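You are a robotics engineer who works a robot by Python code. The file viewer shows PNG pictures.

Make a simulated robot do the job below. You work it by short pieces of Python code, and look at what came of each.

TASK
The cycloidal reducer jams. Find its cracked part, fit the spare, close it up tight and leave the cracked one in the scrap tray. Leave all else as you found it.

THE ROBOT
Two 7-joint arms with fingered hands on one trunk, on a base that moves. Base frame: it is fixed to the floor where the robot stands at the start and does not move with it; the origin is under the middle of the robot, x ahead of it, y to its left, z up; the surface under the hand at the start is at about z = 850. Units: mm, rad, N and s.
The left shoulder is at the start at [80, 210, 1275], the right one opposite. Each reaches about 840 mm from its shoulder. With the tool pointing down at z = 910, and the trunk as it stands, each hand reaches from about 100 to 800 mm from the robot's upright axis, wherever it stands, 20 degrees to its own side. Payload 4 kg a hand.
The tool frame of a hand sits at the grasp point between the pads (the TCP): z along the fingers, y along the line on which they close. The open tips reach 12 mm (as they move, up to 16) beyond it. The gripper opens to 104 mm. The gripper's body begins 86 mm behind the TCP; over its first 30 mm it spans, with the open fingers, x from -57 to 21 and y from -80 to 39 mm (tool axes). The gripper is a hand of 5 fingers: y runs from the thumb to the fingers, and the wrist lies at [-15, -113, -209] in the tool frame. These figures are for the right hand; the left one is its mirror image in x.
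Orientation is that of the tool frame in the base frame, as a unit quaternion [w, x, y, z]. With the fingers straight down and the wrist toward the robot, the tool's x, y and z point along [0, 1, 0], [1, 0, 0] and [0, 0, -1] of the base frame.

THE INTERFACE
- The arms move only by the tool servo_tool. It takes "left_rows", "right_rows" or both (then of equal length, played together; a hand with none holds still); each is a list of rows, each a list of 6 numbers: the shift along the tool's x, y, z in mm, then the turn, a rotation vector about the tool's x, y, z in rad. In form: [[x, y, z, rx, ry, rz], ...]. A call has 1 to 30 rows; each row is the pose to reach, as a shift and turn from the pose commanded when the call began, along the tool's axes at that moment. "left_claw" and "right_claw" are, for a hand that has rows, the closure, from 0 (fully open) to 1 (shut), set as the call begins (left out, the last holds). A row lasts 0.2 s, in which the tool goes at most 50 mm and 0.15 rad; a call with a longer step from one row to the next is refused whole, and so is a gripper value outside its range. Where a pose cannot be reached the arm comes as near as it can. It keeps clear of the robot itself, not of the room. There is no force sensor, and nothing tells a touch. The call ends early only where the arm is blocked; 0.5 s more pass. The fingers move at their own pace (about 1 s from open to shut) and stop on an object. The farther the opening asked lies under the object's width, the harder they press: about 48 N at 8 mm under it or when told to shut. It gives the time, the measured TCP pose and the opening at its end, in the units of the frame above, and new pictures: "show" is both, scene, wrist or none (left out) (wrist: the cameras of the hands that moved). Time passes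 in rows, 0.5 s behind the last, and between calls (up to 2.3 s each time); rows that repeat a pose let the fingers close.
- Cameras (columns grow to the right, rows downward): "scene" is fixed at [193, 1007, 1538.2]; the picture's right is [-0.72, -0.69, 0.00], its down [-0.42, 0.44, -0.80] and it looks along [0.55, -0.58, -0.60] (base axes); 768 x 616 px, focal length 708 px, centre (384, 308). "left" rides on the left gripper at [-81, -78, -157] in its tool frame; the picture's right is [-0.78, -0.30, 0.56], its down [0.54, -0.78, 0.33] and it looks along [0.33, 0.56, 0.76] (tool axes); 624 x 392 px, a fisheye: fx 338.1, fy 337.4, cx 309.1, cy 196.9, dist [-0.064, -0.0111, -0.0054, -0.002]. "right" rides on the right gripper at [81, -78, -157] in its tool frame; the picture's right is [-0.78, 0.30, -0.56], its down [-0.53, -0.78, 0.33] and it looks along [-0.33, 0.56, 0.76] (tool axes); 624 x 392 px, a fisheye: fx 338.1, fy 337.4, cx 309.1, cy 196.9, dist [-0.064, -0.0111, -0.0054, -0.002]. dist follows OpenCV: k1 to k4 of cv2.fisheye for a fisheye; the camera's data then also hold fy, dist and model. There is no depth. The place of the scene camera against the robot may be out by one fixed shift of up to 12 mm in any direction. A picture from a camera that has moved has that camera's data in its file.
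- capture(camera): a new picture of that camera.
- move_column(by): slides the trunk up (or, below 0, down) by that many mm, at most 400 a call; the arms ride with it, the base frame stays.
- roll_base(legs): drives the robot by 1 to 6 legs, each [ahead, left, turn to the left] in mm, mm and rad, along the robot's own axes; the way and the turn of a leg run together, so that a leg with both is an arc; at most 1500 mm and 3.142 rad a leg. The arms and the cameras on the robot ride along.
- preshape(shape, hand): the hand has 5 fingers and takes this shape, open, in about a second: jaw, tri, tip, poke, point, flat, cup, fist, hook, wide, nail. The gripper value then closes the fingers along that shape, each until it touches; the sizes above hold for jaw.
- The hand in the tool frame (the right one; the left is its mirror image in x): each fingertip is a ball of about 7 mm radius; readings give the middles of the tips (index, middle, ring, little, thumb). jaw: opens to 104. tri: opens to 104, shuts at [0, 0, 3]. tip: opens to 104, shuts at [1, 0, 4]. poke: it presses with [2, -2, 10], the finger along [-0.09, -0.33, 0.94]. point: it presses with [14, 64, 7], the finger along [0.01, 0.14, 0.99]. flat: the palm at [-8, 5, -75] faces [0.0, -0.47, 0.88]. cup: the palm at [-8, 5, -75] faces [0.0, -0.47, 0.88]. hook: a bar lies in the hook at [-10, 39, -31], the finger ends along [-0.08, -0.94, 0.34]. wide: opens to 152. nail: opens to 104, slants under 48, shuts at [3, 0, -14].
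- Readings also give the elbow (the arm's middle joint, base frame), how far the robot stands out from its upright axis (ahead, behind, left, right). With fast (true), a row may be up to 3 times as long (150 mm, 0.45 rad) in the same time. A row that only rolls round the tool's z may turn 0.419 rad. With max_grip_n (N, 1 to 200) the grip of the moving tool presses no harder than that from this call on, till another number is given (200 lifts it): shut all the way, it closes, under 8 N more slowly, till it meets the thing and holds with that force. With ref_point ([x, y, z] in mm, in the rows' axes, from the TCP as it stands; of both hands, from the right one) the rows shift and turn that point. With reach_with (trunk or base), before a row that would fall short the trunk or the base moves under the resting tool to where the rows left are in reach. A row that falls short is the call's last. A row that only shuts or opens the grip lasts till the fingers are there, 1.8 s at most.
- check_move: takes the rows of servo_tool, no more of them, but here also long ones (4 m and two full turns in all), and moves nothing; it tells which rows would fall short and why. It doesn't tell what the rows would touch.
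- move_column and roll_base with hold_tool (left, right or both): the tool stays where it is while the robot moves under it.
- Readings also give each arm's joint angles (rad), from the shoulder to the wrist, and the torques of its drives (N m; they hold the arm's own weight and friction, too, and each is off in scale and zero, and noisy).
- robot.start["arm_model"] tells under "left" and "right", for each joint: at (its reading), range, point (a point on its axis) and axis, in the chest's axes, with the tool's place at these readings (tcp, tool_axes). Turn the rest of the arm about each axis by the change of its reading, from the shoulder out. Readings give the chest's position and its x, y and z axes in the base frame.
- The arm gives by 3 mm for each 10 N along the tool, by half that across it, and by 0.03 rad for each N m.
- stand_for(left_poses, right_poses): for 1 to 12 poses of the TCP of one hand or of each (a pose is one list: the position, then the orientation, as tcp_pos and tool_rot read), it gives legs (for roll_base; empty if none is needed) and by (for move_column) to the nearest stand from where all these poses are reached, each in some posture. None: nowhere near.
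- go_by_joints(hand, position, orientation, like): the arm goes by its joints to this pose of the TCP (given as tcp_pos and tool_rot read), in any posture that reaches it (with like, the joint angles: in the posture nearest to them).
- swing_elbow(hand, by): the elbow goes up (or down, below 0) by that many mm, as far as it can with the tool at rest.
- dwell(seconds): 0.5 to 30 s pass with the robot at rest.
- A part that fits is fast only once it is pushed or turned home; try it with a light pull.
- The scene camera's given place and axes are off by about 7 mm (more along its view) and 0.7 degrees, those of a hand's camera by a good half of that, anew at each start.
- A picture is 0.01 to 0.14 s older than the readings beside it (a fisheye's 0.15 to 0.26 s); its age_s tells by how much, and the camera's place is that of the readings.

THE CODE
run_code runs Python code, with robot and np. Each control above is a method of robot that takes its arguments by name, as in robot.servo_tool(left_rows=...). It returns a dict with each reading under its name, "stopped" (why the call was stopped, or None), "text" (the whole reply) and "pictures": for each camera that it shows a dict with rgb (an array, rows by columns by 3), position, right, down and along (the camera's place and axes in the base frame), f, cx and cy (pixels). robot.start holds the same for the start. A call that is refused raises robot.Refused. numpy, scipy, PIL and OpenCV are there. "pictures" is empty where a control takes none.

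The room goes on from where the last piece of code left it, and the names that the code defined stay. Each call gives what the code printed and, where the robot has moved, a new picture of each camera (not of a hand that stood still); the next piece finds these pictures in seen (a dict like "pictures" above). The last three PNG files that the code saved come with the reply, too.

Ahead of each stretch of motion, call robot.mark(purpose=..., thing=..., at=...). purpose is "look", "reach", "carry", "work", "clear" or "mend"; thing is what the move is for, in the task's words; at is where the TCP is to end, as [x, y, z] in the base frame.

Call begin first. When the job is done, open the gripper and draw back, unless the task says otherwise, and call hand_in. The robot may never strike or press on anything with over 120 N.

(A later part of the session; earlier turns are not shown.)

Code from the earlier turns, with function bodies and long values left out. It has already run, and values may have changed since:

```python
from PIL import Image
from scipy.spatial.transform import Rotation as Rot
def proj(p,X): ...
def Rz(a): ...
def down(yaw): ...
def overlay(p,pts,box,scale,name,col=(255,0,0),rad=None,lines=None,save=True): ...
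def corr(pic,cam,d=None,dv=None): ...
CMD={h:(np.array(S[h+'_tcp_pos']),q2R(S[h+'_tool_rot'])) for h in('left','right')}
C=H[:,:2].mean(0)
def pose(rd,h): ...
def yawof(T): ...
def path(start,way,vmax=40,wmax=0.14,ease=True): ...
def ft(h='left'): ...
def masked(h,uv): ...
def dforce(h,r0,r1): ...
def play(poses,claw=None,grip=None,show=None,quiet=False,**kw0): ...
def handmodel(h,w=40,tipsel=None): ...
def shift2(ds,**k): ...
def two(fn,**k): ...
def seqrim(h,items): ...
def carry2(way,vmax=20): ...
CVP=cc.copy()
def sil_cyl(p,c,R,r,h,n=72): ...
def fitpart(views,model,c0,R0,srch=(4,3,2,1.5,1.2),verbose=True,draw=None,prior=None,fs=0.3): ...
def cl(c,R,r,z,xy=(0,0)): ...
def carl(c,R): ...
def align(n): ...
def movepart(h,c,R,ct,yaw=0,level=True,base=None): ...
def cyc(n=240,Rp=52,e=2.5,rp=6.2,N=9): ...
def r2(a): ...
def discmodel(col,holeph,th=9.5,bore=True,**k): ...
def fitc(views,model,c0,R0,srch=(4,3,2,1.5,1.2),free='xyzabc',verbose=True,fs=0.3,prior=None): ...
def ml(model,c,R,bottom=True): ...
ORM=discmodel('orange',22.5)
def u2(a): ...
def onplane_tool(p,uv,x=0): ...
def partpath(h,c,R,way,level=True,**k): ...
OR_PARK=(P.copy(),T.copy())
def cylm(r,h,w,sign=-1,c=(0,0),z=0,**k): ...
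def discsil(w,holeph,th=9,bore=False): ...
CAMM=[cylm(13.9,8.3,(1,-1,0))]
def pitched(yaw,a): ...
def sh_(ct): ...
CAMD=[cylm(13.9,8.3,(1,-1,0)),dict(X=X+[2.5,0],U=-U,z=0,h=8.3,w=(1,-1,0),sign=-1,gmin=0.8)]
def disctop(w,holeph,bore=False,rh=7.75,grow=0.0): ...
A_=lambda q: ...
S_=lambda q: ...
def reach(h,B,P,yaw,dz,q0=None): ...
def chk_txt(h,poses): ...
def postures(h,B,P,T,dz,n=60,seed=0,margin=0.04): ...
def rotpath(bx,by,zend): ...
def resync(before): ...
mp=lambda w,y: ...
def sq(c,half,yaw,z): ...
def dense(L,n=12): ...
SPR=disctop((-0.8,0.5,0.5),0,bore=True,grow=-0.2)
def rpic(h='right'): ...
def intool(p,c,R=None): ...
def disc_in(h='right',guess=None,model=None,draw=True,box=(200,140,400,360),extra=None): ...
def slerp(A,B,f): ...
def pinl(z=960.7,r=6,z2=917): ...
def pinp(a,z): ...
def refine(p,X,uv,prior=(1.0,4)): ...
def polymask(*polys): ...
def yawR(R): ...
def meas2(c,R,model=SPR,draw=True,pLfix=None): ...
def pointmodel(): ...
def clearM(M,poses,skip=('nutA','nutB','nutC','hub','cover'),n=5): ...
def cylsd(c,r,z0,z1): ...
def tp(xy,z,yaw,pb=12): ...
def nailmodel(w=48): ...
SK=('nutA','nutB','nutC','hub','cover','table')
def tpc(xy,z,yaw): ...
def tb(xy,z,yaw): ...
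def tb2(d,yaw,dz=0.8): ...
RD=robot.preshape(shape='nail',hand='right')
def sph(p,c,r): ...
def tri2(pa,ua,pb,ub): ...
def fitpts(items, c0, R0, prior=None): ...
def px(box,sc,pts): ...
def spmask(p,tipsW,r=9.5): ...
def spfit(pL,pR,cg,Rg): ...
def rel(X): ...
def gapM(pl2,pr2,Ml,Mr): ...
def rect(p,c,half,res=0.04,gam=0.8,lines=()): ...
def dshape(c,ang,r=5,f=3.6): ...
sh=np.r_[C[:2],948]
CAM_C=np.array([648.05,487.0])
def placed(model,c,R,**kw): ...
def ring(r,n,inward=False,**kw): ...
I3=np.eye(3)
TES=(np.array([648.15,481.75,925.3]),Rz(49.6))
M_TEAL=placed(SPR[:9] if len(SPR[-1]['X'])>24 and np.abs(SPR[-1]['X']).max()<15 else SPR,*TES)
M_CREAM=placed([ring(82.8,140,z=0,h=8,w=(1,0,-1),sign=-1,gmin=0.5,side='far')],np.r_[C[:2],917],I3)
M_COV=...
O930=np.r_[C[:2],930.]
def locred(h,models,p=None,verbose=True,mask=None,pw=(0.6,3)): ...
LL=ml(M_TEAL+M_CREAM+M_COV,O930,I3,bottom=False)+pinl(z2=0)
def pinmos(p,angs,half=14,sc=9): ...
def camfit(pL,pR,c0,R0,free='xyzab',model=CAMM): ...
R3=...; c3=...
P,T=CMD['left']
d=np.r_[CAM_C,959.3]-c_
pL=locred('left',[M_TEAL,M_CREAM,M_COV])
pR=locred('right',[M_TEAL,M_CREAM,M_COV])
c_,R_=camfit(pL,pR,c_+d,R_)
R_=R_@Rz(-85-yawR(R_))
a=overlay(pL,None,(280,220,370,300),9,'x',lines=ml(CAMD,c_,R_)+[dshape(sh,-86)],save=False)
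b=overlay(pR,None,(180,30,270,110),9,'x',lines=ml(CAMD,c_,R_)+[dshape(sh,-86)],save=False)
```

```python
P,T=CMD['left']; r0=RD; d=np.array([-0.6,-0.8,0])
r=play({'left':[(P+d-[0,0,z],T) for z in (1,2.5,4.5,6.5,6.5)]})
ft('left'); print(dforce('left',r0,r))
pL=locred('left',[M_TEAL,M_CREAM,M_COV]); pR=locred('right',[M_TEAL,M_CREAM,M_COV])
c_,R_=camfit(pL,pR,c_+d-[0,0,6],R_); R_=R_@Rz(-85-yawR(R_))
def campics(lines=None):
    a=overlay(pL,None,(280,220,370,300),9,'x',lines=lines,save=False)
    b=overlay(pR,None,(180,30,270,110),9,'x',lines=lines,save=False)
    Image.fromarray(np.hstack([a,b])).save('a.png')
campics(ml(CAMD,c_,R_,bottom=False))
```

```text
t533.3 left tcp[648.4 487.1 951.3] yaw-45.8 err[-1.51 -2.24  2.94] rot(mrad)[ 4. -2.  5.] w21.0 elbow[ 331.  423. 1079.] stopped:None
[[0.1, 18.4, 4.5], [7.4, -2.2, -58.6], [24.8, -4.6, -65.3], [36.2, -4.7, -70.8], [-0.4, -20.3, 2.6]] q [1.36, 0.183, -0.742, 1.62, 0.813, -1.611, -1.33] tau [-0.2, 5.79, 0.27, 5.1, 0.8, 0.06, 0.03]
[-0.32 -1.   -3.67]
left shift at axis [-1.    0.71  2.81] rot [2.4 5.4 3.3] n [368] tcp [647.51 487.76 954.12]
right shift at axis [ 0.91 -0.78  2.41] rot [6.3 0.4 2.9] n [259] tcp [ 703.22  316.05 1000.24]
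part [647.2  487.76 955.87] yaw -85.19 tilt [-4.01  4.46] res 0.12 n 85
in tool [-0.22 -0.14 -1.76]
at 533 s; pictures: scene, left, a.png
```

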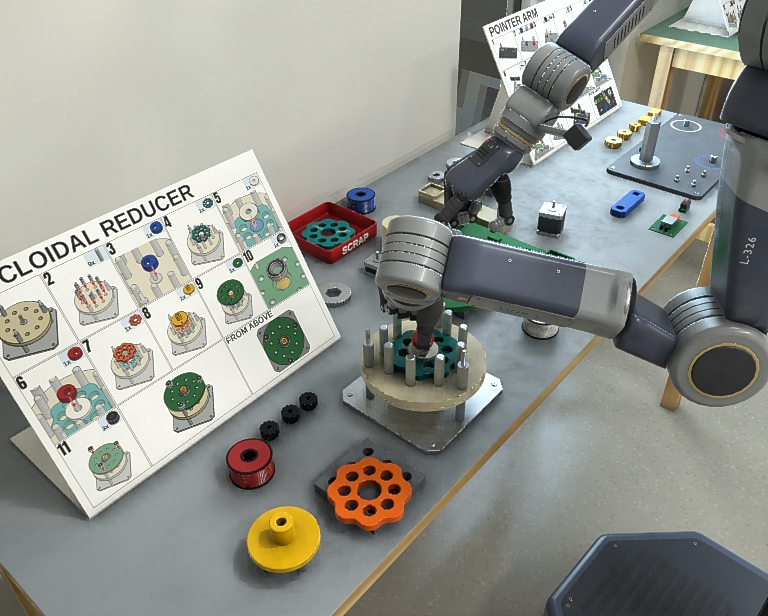

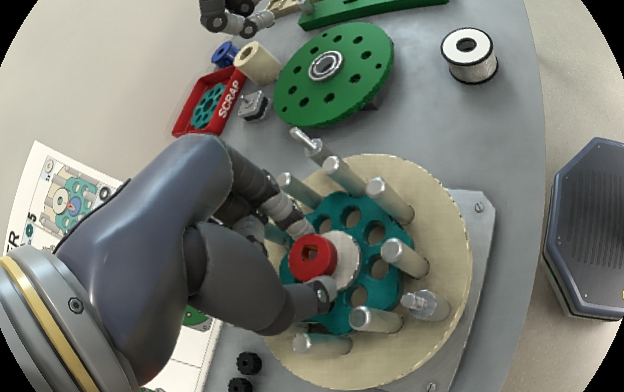

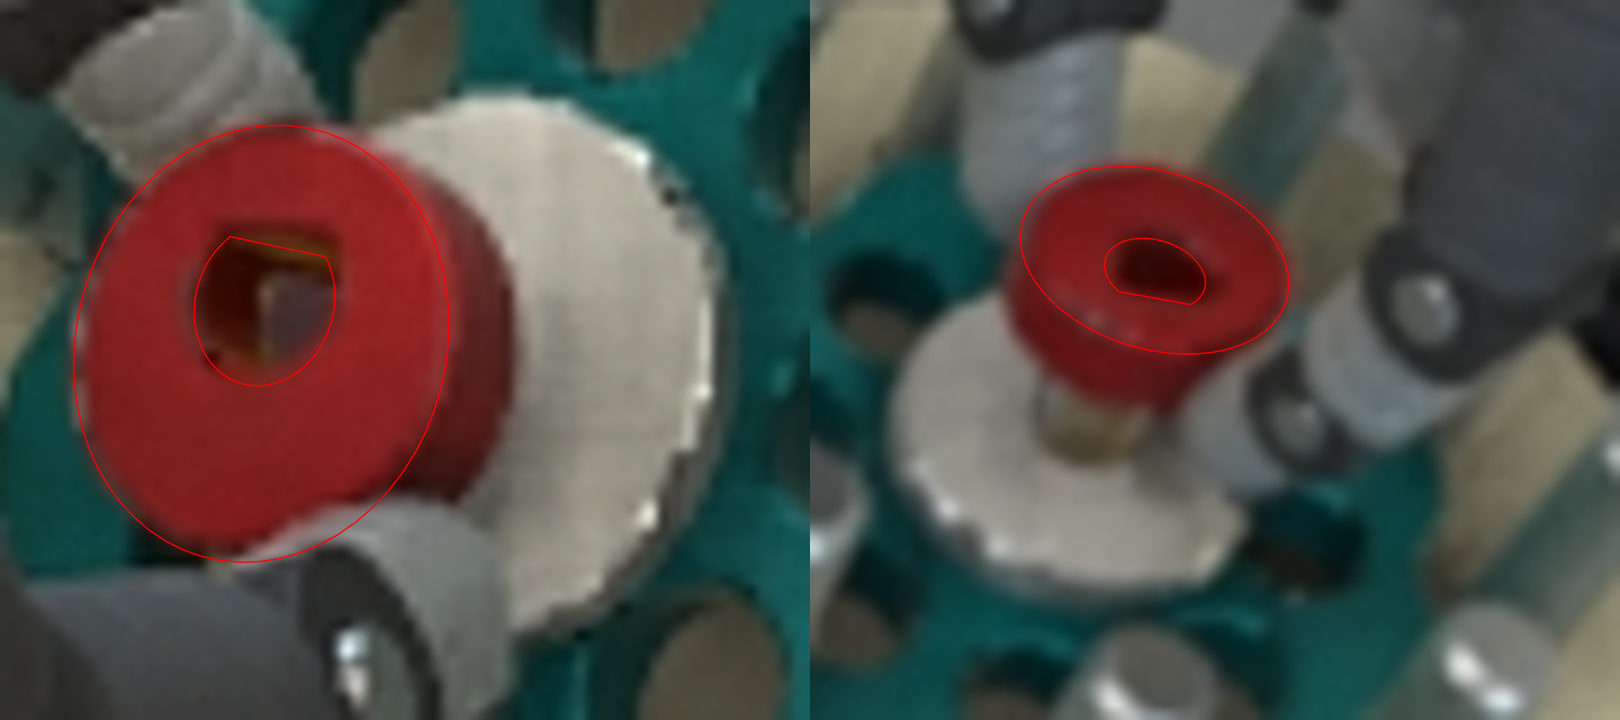

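```python
g=dict(pL); g['rgb']=(255*(pL['rgb']/255.)**0.55).astype(np.uint8)
a=overlay(g,None,(295,238,335,272),22,'x',save=False)
b=overlay(g,None,(295,238,335,272),22,'x',lines=ml(CAMD[1:],c_,R_)+[dshape(sh+[0,0,0.8],-86)],save=False)
Image.fromarray(np.hstack([a,b])).save('a.png')
```

```text
at 533 s; pictures: a.png
```

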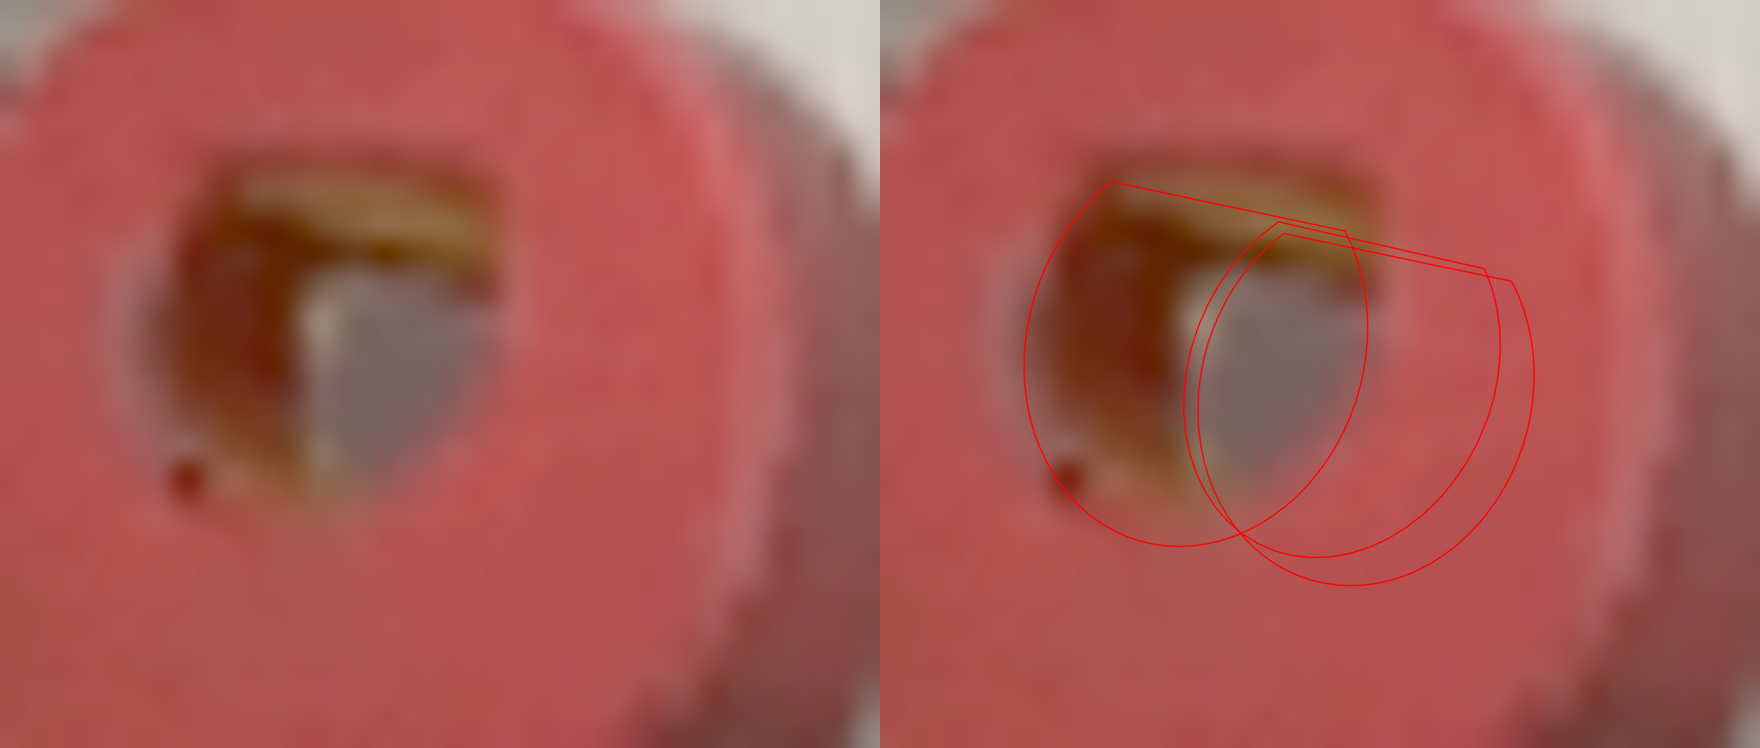

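```python
r0=RD
Rl=Rot.from_rotvec(Rot.from_matrix(align(R_[:,2])).as_rotvec()*0.8).as_matrix()
Pc,Tc_=CMD['left']; ct=np.r_[CAM_C+[0.1,-0.1],c_[2]]
P1=ct+Rl@(Pc-c_); T1=Rl@Tc_
r=play({'left':[((Pc+P1)/2+[0,0,0.6],slerp(Tc_,T1,0.5)),(P1+[0,0,0.5],T1),(P1-[0,0,1],T1),(P1-[0,0,3],T1),(P1-[0,0,3],T1)]})
ft('left'); print(dforce('left',r0,r))
pL=locred('left',[M_TEAL,M_CREAM,M_COV]); pR=locred('right',[M_TEAL,M_CREAM,M_COV])
c_,R_=camfit(pL,pR,ct-[0,0,3],Rz(-85)); R_=R_@Rz(-85-yawR(R_))
campics(ml(CAMD,c_,R_,bottom=False))
```

```text
t534.3 left tcp[648.3 487.  948.5] yaw-46.1 err[-2.14 -1.95  3.16] rot(mrad)[-2. -0.  1.] w21.0 elbow[ 332.  427. 1082.] stopped:None
[[0.1, 18.4, 4.5], [7.4, -2.2, -58.6], [24.8, -4.6, -65.3], [36.2, -4.7, -70.8], [-0.4, -20.3, 2.6]] q [1.323, 0.201, -0.77, 1.628, 0.744, -1.607, -1.269] tau [-0.22, 5.92, 0.45, 5.22, 1.02, 0.04, 0.04]
[-0.03 -0.31  1.11]
left shift at axis [-0.18  0.27  1.62] rot [0.8 3.4 5.1] n [386] tcp [648.17 487.26 950.12]
right shift at axis [ 1.06 -0.59  2.28] rot [6.  1.4 3.4] n [250] tcp [ 703.52  316.38 1000.4 ]
part [648.08 487.29 951.94] yaw -85.01 tilt [ 0.79 -0.27] res 0.07 n 87
in tool [-0.05 -0.15 -1.82]
at 534 s; pictures: scene, left, a.png
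```

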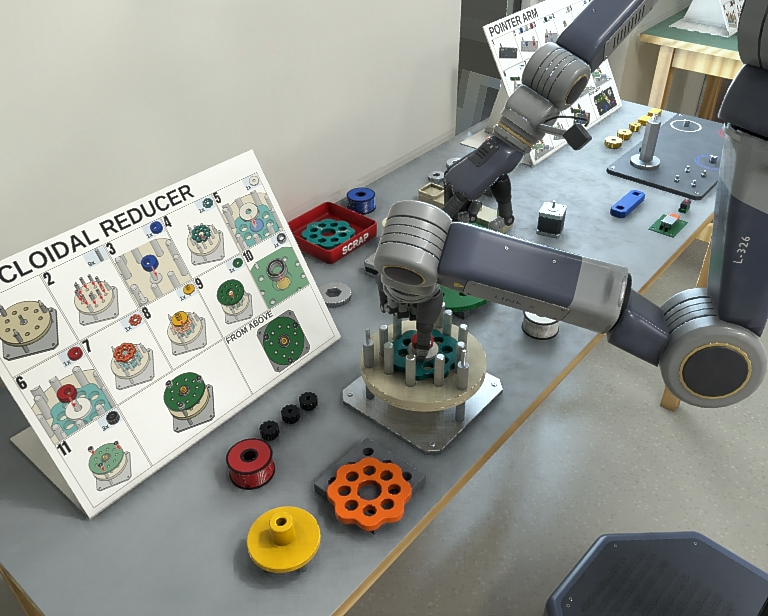

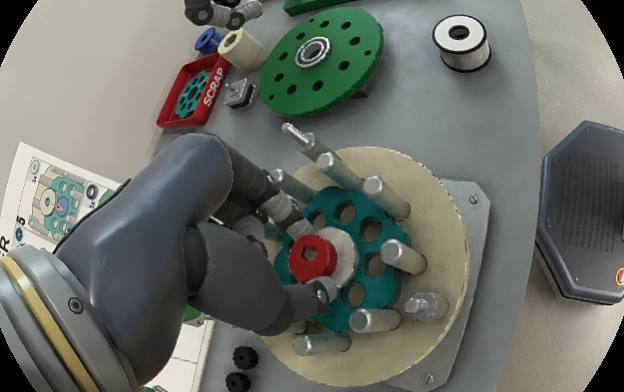

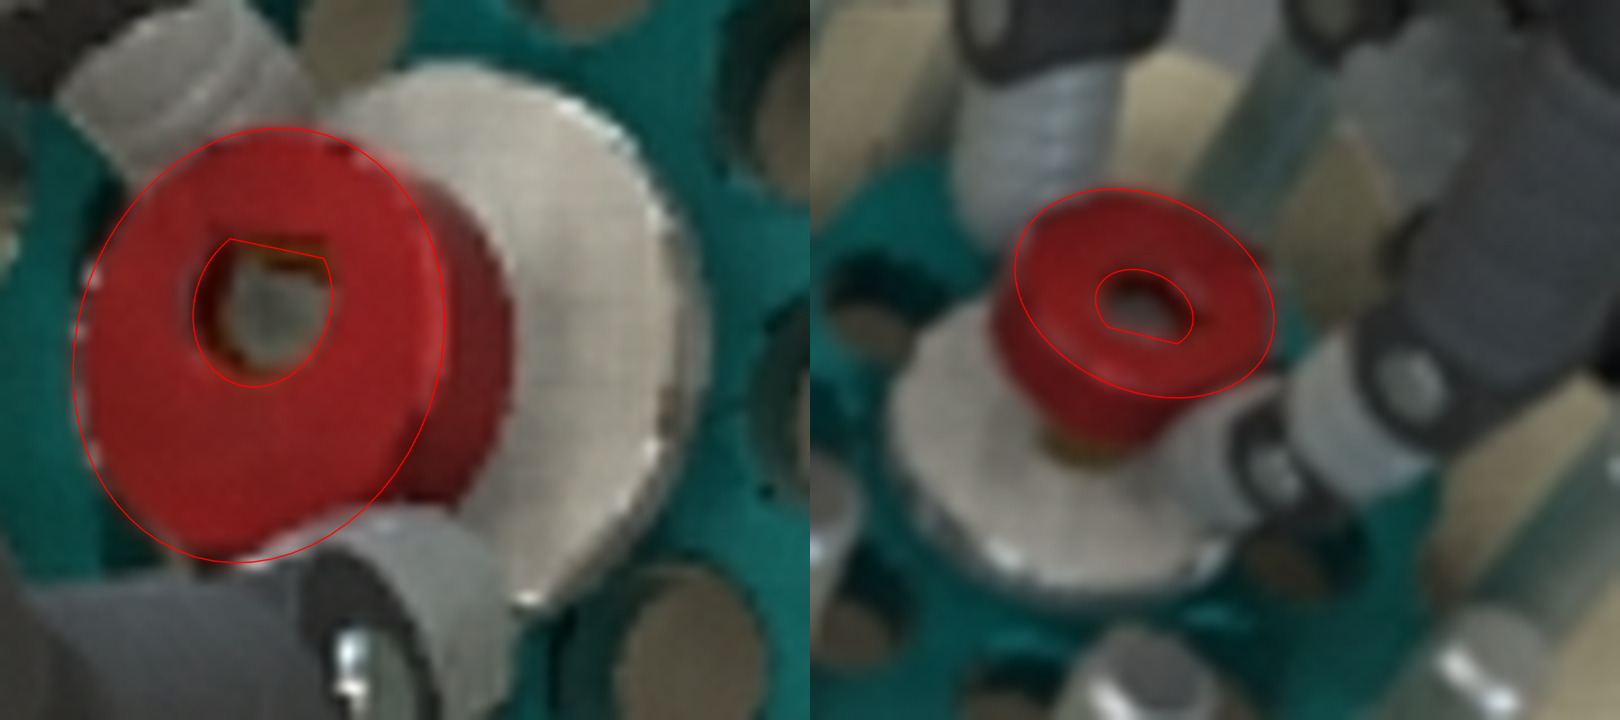

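```python
P,T=CMD['left']; r0=RD
r=play({'left':[(P+[0,-0.15,-z],T) for z in (2.5,5,7,7.6)]})
ft('left'); print(dforce('left',r0,r))
robot.mark(purpose='clear',thing='red cam',at=[648.0,488.0,985.0])
P,T=CMD['left']
r=play({'left':[(P+[0,0,z],T) for z in (0.3,0.8,1.2)]},claw=0.66)
pL=locred('left',[M_TEAL,M_CREAM,M_COV]); pR=locred('right',[M_TEAL,M_CREAM,M_COV])
c_,R_=camfit(pL,pR,np.r_[CAM_C,942.5],Rz(-85)); R_=R_@Rz(-85-yawR(R_))
campics(ml(CAMD,c_,R_,bottom=False))
```

```text
t535.2 left tcp[649.8 484.7 943.2] yaw-45.8 err[-0.64 -4.1   5.46] rot(mrad)[-8. -1.  4.] w19.8 elbow[ 335.  426. 1085.] stopped:None
[[-1.3, 14.6, 2.6], [7.4, -2.2, -58.6], [24.8, -4.0, -66.2], [36.2, -4.7, -70.8], [0.0, -17.4, 2.6]] q [1.321, 0.197, -0.766, 1.611, 0.745, -1.592, -1.281] tau [-0.54, 6.88, 0.49, 3.77, 0.17, 0.18, -0.03]
[ 0.34  1.76 -4.77]
t536.9 left tcp[649.6 485.6 942.8] yaw-45.9 err[-0.84 -3.2   3.86] rot(mrad)[-5.  2.  4.] w37.5 elbow[ 329.  427. 1082.] stopped:None
left shift at axis [-1.49  1.92 -0.97] rot [ 3.1 -1.1  1.7] n [354] tcp [648.09 487.48 941.83]
right shift at axis [0.42 0.37 1.52] rot [ 7.3 -0.5  3.4] n [253] tcp [ 703.26  315.95 1000.41]
part [647.74 487.72 941.96] yaw -85.00 tilt [-1.16  0.01] res 0.07 n 122
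in tool [-0.09 -0.42 -0.11]
at 537 s; pictures: scene, left, a.png
```

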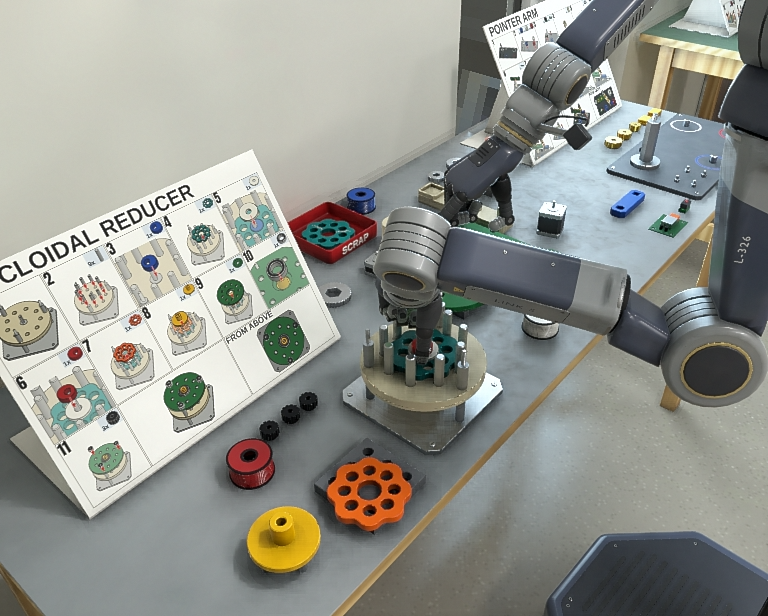

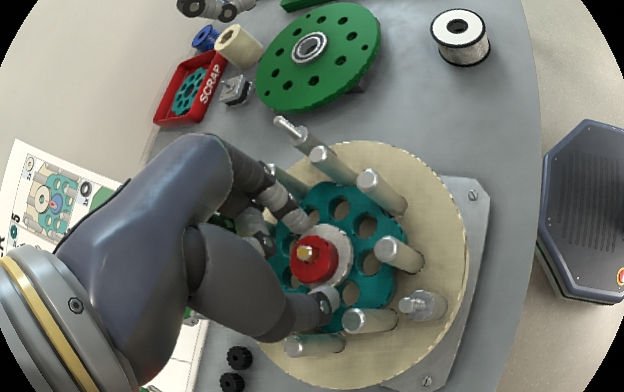

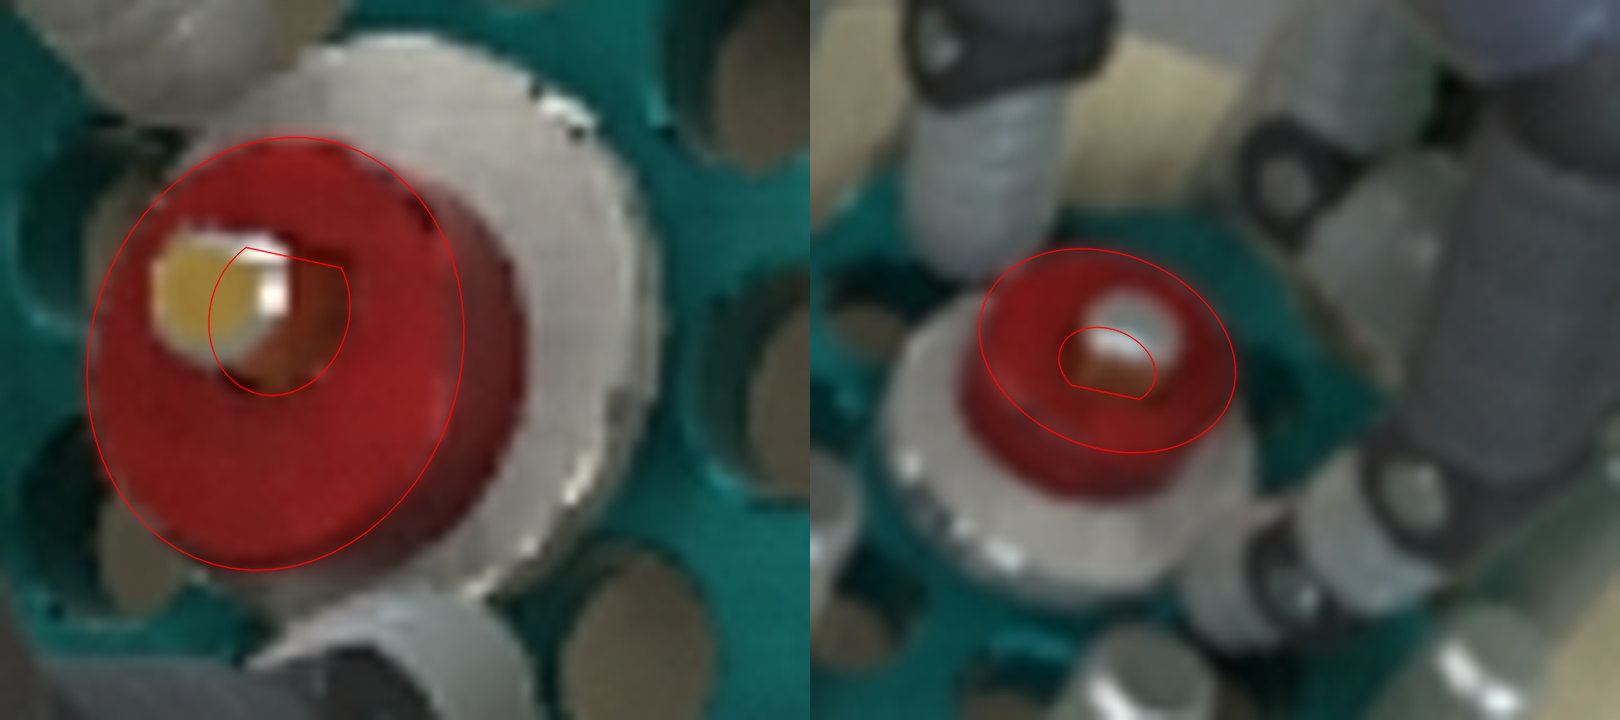

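```python
print([np.round(a,2).tolist() for a in OR_PARK]); print([(len(m['X']),np.abs(m['X']).max().round(1),m['w'],m['sign'],m.get('h')) for m in ORM][:3])
cO,RO=fitc([corr(robot.capture(camera='scene')['pictures']['scene'],'scene')],ORM,[571.5,663.3,875],Rz(-67.2),free='xyc')
P,T=CMD['left']
r=play({'left':[(P+[0,0,z],T) for z in(5,16,32)]},quiet=True)
robot.mark(purpose='reach',thing='orange disc',at=[560.0,675.0,874.0])
To=down(-45); uo=np.r_[u2(-45)[:2],0]
Ph=np.array([571.5,663.3,896.])-16.2*uo+[1.5,1.0,-2]
way=[(np.array([640,510,992.]),slerp(T,To,0.5)),(np.array([585,630,975.]),To),(Ph+[0,0,18],To),(Ph,To)]
ps_=path(CMD['left'],way,vmax=36)
print(clearM(handmodel('left',74),ps_,SK))
r=play({'left':ps_+[ps_[-1]]},claw=0.275)
ft('left')
pL=rpic('left'); P,T=pL['tcp']; tips=[P+T@np.array(RD['left_fingertips'][i]) for i in(0,4)]
pL['mask']=lambda u,m=spmask(pL,tips,10): m(u) or masked('left',u)
cO,RO=fitc([pL],ORM,[571.5,663.3,875],Rz(-67.2),free='xyc'); print(intool(pL,cO),yawof(T)-yawR(RO))
fitc([pL],ORM,cO,RO,free='xyzc')
overlay(pL,None,(230,140,430,360),5,'a.png',lines=ml(ORM,cO,RO,bottom=False))
```

```text
[[561.94, 673.88, 873.63], [[0.71, 0.7, 0.03], [0.7, -0.71, -0.02], [0.01, 0.03, -1.0]]]
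[(240, np.float64(45.8), (1, 0, -1), -1, 9.5), (24, np.float64(34.0), (1, 0.3, 0), 1, None), (24, np.float64(34.0), (1, 0.3, 0), 1, None)]
part [572.06 662.58 875.  ] yaw -67.22 tilt [0. 0.] res 0.08 n 435
[('pins', (11.2, [0.0, -45.0, 3.0])), ('block', (17.5, [-1.0, 44.0, 4.0])), ('postA', (35.0, [-1.0, 56.0, -16.0])), ('postB', (36.2, [-1.0, 44.0, 4.0])), ('postC', (42.3, [0.0, -45.0, 3.0]))]
t540.2 left tcp[560.3 671.8 897.7] yaw-45.2 err[-1.24 -3.96  3.7 ] rot(mrad)[ 1.  3. -3.] w74.9 elbow[ 323.  507. 1112.] stopped:None
[[0.0, 45.2, 3.7], [9.1, -3.7, -46.6], [24.7, -7.2, -55.4], [35.9, -8.3, -61.7], [0.7, -45.7, 2.4]] q [1.56, 0.499, -0.634, 1.087, 0.915, -1.649, -1.796] tau [0.28, 13.45, 1.03, 6.01, 1.01, -0.15, 0.08]
part [573.53 662.18 875.  ] yaw -67.36 tilt [0. 0.] res 0.16 n 324
[ 2.63 16.21 22.65] 22.18019123967111
part [573.63 662.16 874.83] yaw -67.37 tilt [0. 0.] res 0.17 n 325
at 540 s; pictures: scene, left, a.png
```

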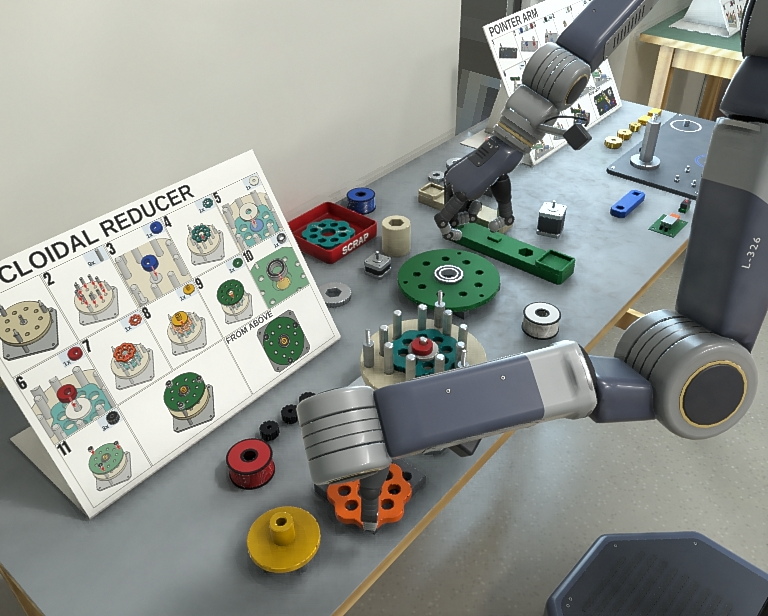

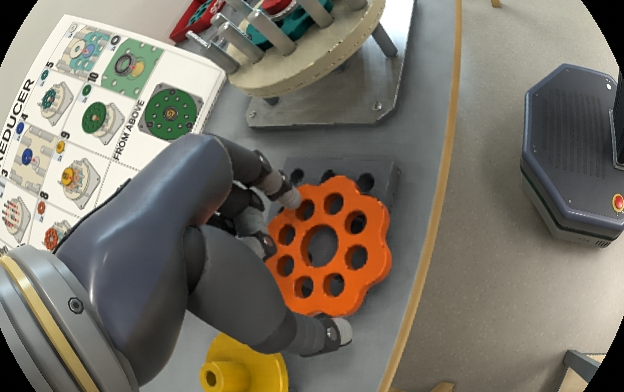

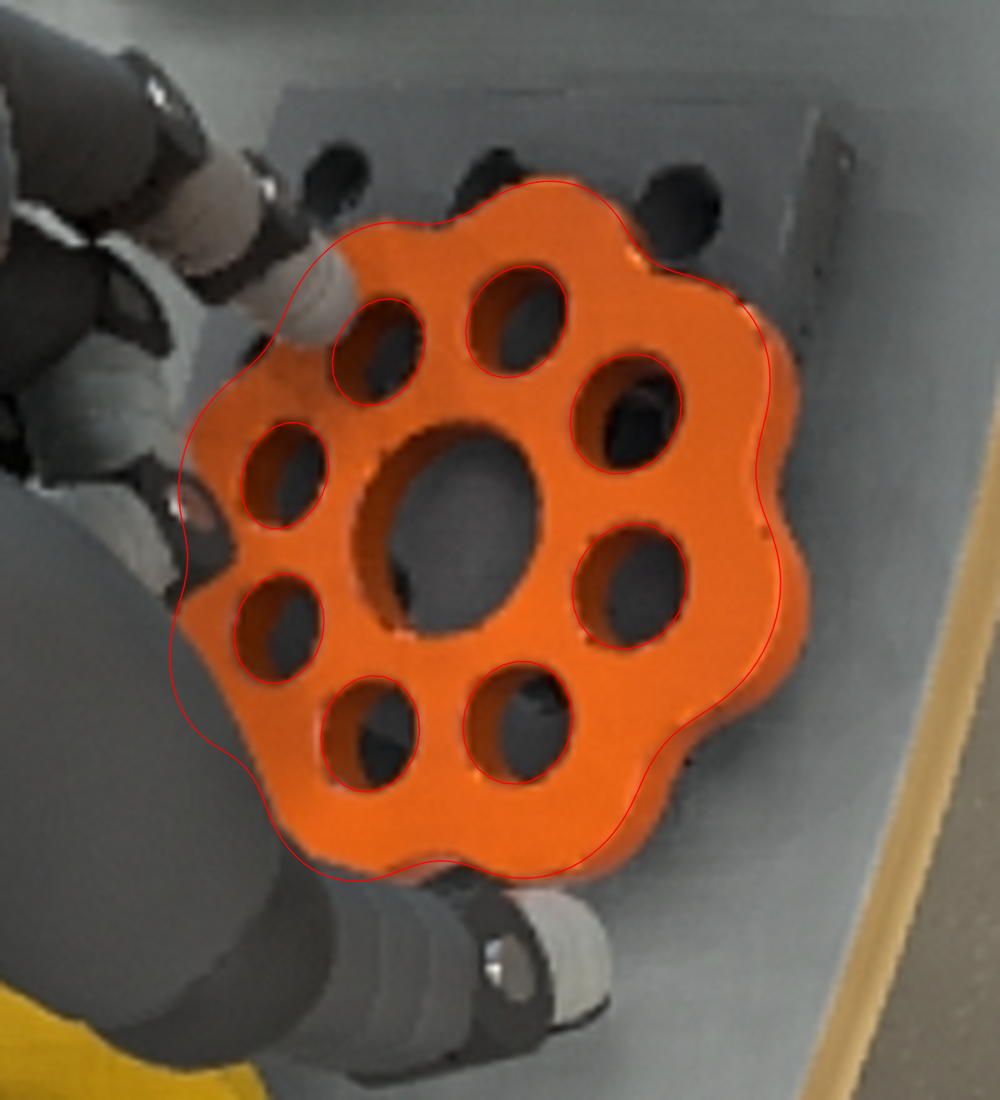

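```python
P,T=CMD['left']; Tm=pL['tcp'][1]; r0=RD
Pd=P+Tm@np.array([2.3,-1.4,0])-[0,0,21.3]; T2=Rz(0.3)@T
r=play({'left':[(Pd+[0,0,z],T2) for z in(14,8,3,0,0)]})
ft('left'); print(dforce('left',r0,r))
def ofit(c,R,free='xyzabc',r=9):
    p=rpic('left'); P,T=p['tcp']; tips=[P+T@np.array(RD['left_fingertips'][i]) for i in(0,4)]
    p['mask']=lambda u,m=spmask(p,tips,r): m(u) or masked('left',u)
    c,R=fitc([p],ORM,c,R,free=free,srch=(3,2,1.5,1.2)); print('in tool',intool(p,c).round(2),'rel yaw %.2f'%(yawof(T)-yawR(R)))
    overlay(p,None,(230,140,430,360),5,'a.png',lines=ml(ORM,c,R,bottom=False)); return p,c,R
pL,cO,RO=ofit(cO,RO,'xyzc')
```

```text
t541.3 left tcp[560.1 676.3 877. ] yaw-44.6 err[-2.09 -2.07  4.3 ] rot(mrad)[-3.  1.  2.] w74.9 elbow[ 327.  515. 1110.] stopped:None
[[0.0, 45.2, 3.7], [9.1, -3.7, -46.6], [24.7, -7.2, -55.4], [35.9, -8.3, -61.7], [0.7, -45.7, 2.4]] q [1.538, 0.511, -0.627, 0.997, 0.92, -1.593, -1.841] tau [-0.61, 13.59, 1.0, 4.71, 0.64, 0.26, -0.08]
[ 0.84  1.   -3.99]
part [573.67 663.31 874.11] yaw -65.92 tilt [0. 0.] res 0.21 n 271
in tool [ 0.27 18.78  2.9 ] rel yaw 21.35
at 541 s; pictures: scene, left, a.png
```

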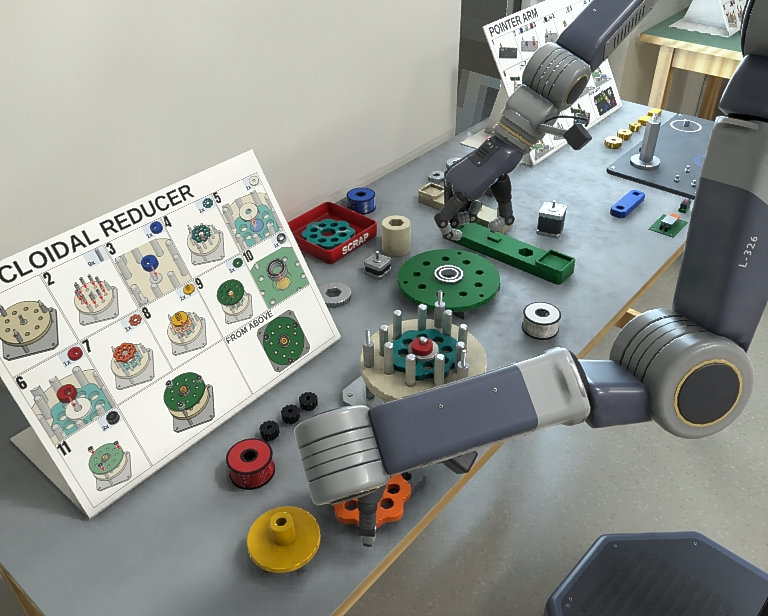

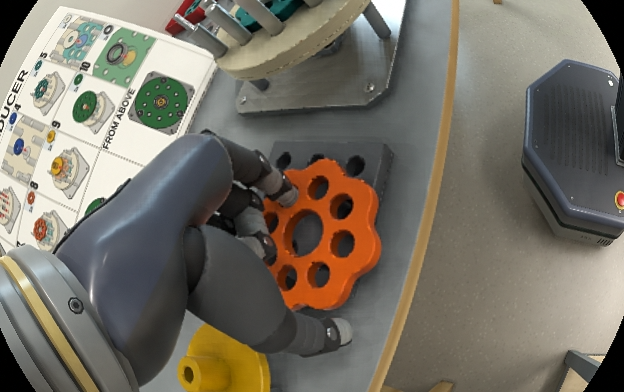

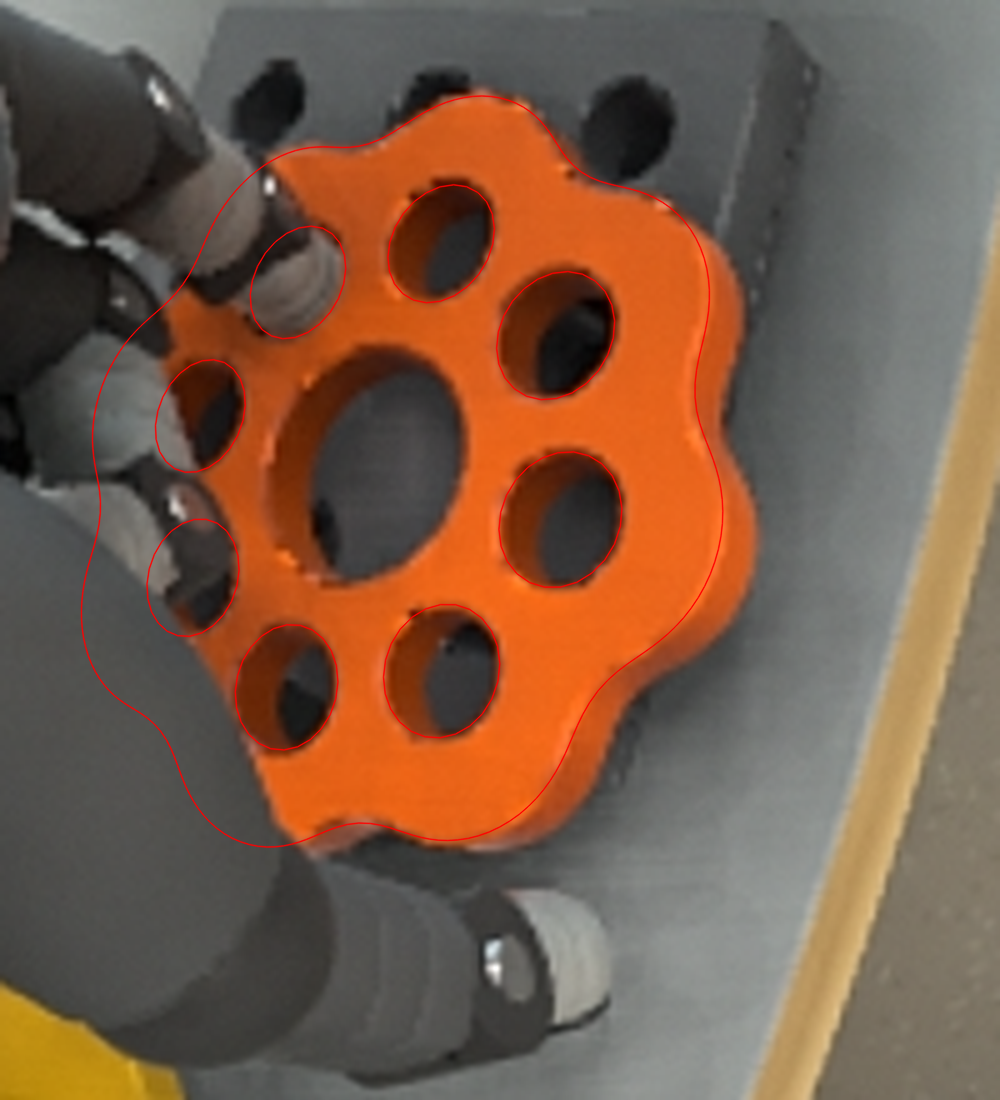

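```python
P,T=CMD['left']; Tm=pL['tcp'][1]
ps_=[(P+Tm@np.array([0,y,0])+[0,0,z],T) for y,z in [(0.5,-1.2),(1.6,-1.4),(2.8,-1.4),(3.8,-1.4),(4.2,-1.4),(4.2,-1.4),(4.2,-1.4),(4.2,-1.4)]]
r=play({'left':ps_},claw=1,grip=7); ft('left')
if 55<RD['left_width']<68:
    robot.mark(purpose='carry',thing='orange disc',at=[637.0,497.0,940.0])
    P,T=CMD['left']
    r=play({'left':[(P+[0,0,z],T) for z in(2,6,13,22,28)]}); ft('left')
P,T=pose(RD,'left')
pL,cO,RO=ofit(P+T@[0.3,15.5,1.2],RO)
```

```text
t543.3 left tcp[564.5 673.8 874.9] yaw-44.6 err[-0.68 -1.62  3.59] rot(mrad)[-1.  2.  2.] w51.2 elbow[ 328.  512. 1112.] stopped:None
[[-1.1, 32.3, 4.1], [8.4, -2.7, -58.6], [25.0, -5.0, -64.5], [35.4, -7.6, -69.5], [0.3, -33.2, 3.2]] q [1.531, 0.508, -0.627, 0.995, 0.918, -1.585, -1.838] tau [-0.13, 13.04, 0.93, 5.12, 0.6, 0.07, 0.04]
part [568.39 660.35 876.35] yaw -55.25 tilt [ 1.5  -1.78] res 0.18 n 237
in tool [-6.86 12.21 -1.45] rel yaw 10.68
at 543 s; pictures: scene, left, a.png
```

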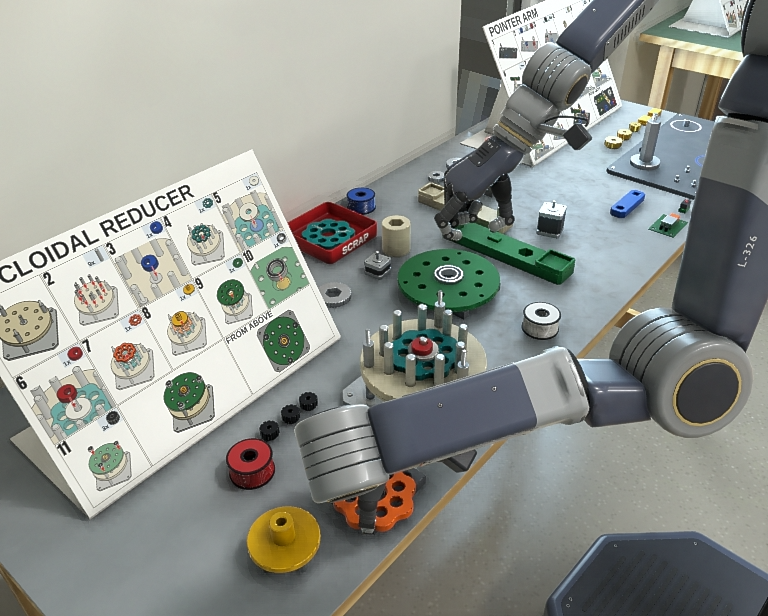

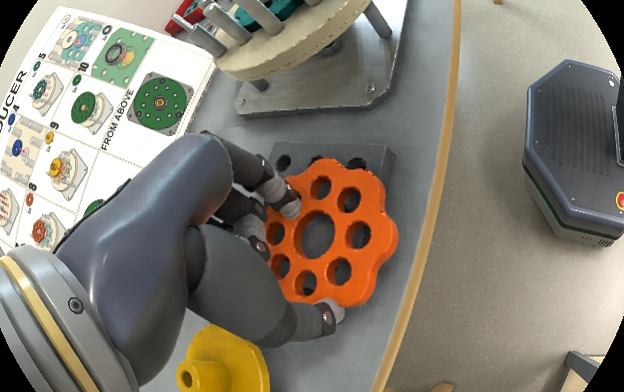

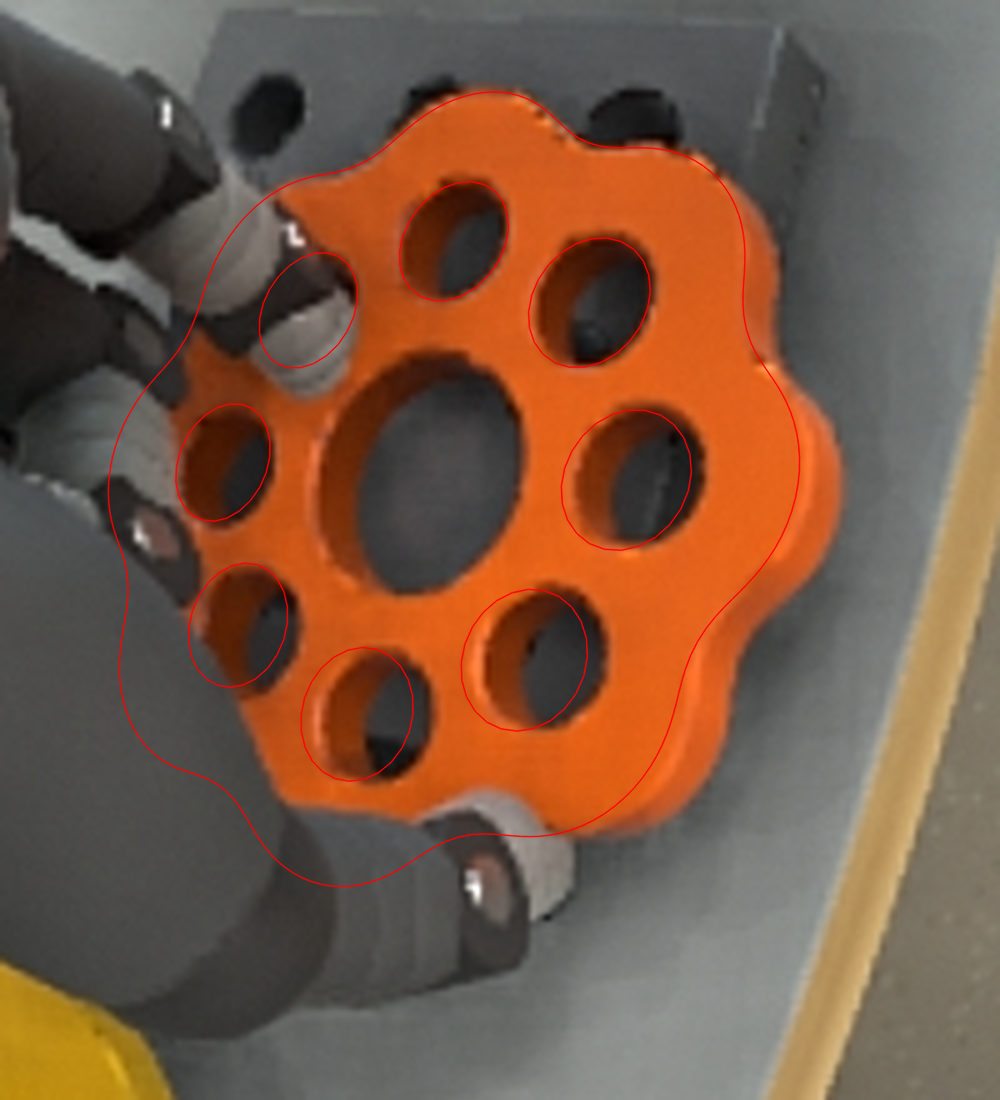

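```python
P,T=pL['tcp']
pL,cO,RO=ofit(P+T@[-8,12,0.5],Rz(-52))
robot.mark(purpose='mend',thing='orange disc',at=[560.0,665.0,905.0])
P,T=CMD['left']; Tm=pL['tcp'][1]
ps_=[(P+Tm@np.array([0,y,0])+[0,0,z],T) for y,z in [(-1.5,0.3),(-3,0.8),(-4,1.5),(-4,6),(-4,16),(-4,30)]]
r=play({'left':ps_},claw=0.36); ft('left')
pL,cO,RO=ofit(np.r_[cO[:2],875],Rz(yawR(RO)),'xyc')
cs_,Rs_=fitc([corr(robot.capture(camera='scene')['pictures']['scene'],'scene')],ORM,cO,RO,free='xyc')
h0=yawR(RO)+22.5
for k in (-1,0,1,2):
    y=h0+22.5+45*k; uo=np.r_[u2(y)[:2],0]; Pg=np.r_[cO[:2],878]-19*uo
    print(round(y,1),chk_txt('left',path(CMD['left'],[(Pg+[0,0,28],down(y)),(Pg,down(y))]))[:170])
```

```text
part [568.47 660.07 874.19] yaw -53.75 tilt [-0.24 -0.07] res 0.15 n 284
in tool [-6.99 12.46  0.71] rel yaw 9.18
t545.0 left tcp[561.1 676.4 904.6] yaw-44.6 err[-1.23 -1.83  3.29] rot(mrad)[1. 3. 2.] w67.0 elbow[ 327.  511. 1112.] stopped:None
[[0.2, 40.4, 4.1], [8.8, -3.9, -47.4], [24.4, -7.4, -55.3], [35.5, -8.2, -62.4], [0.2, -42.4, 3.1]] q [1.553, 0.508, -0.616, 1.096, 0.913, -1.667, -1.78] tau [0.04, 15.16, 1.29, 5.51, 1.18, -0.1, -0.04]
part [566.26 662.06 875.  ] yaw -52.26 tilt [0. 0.] res 0.17 n 371
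in tool [-6.56 13.81 29.57] rel yaw 7.70
part [565.41 660.86 875.  ] yaw -52.22 tilt [0. 0.] res 0.07 n 335
-52.3 every row is in reach
-7.3 every row is in reach
37.7 every row is in reach
82.7 every row is in reach
at 545 s; pictures: scene, left, a.png
```

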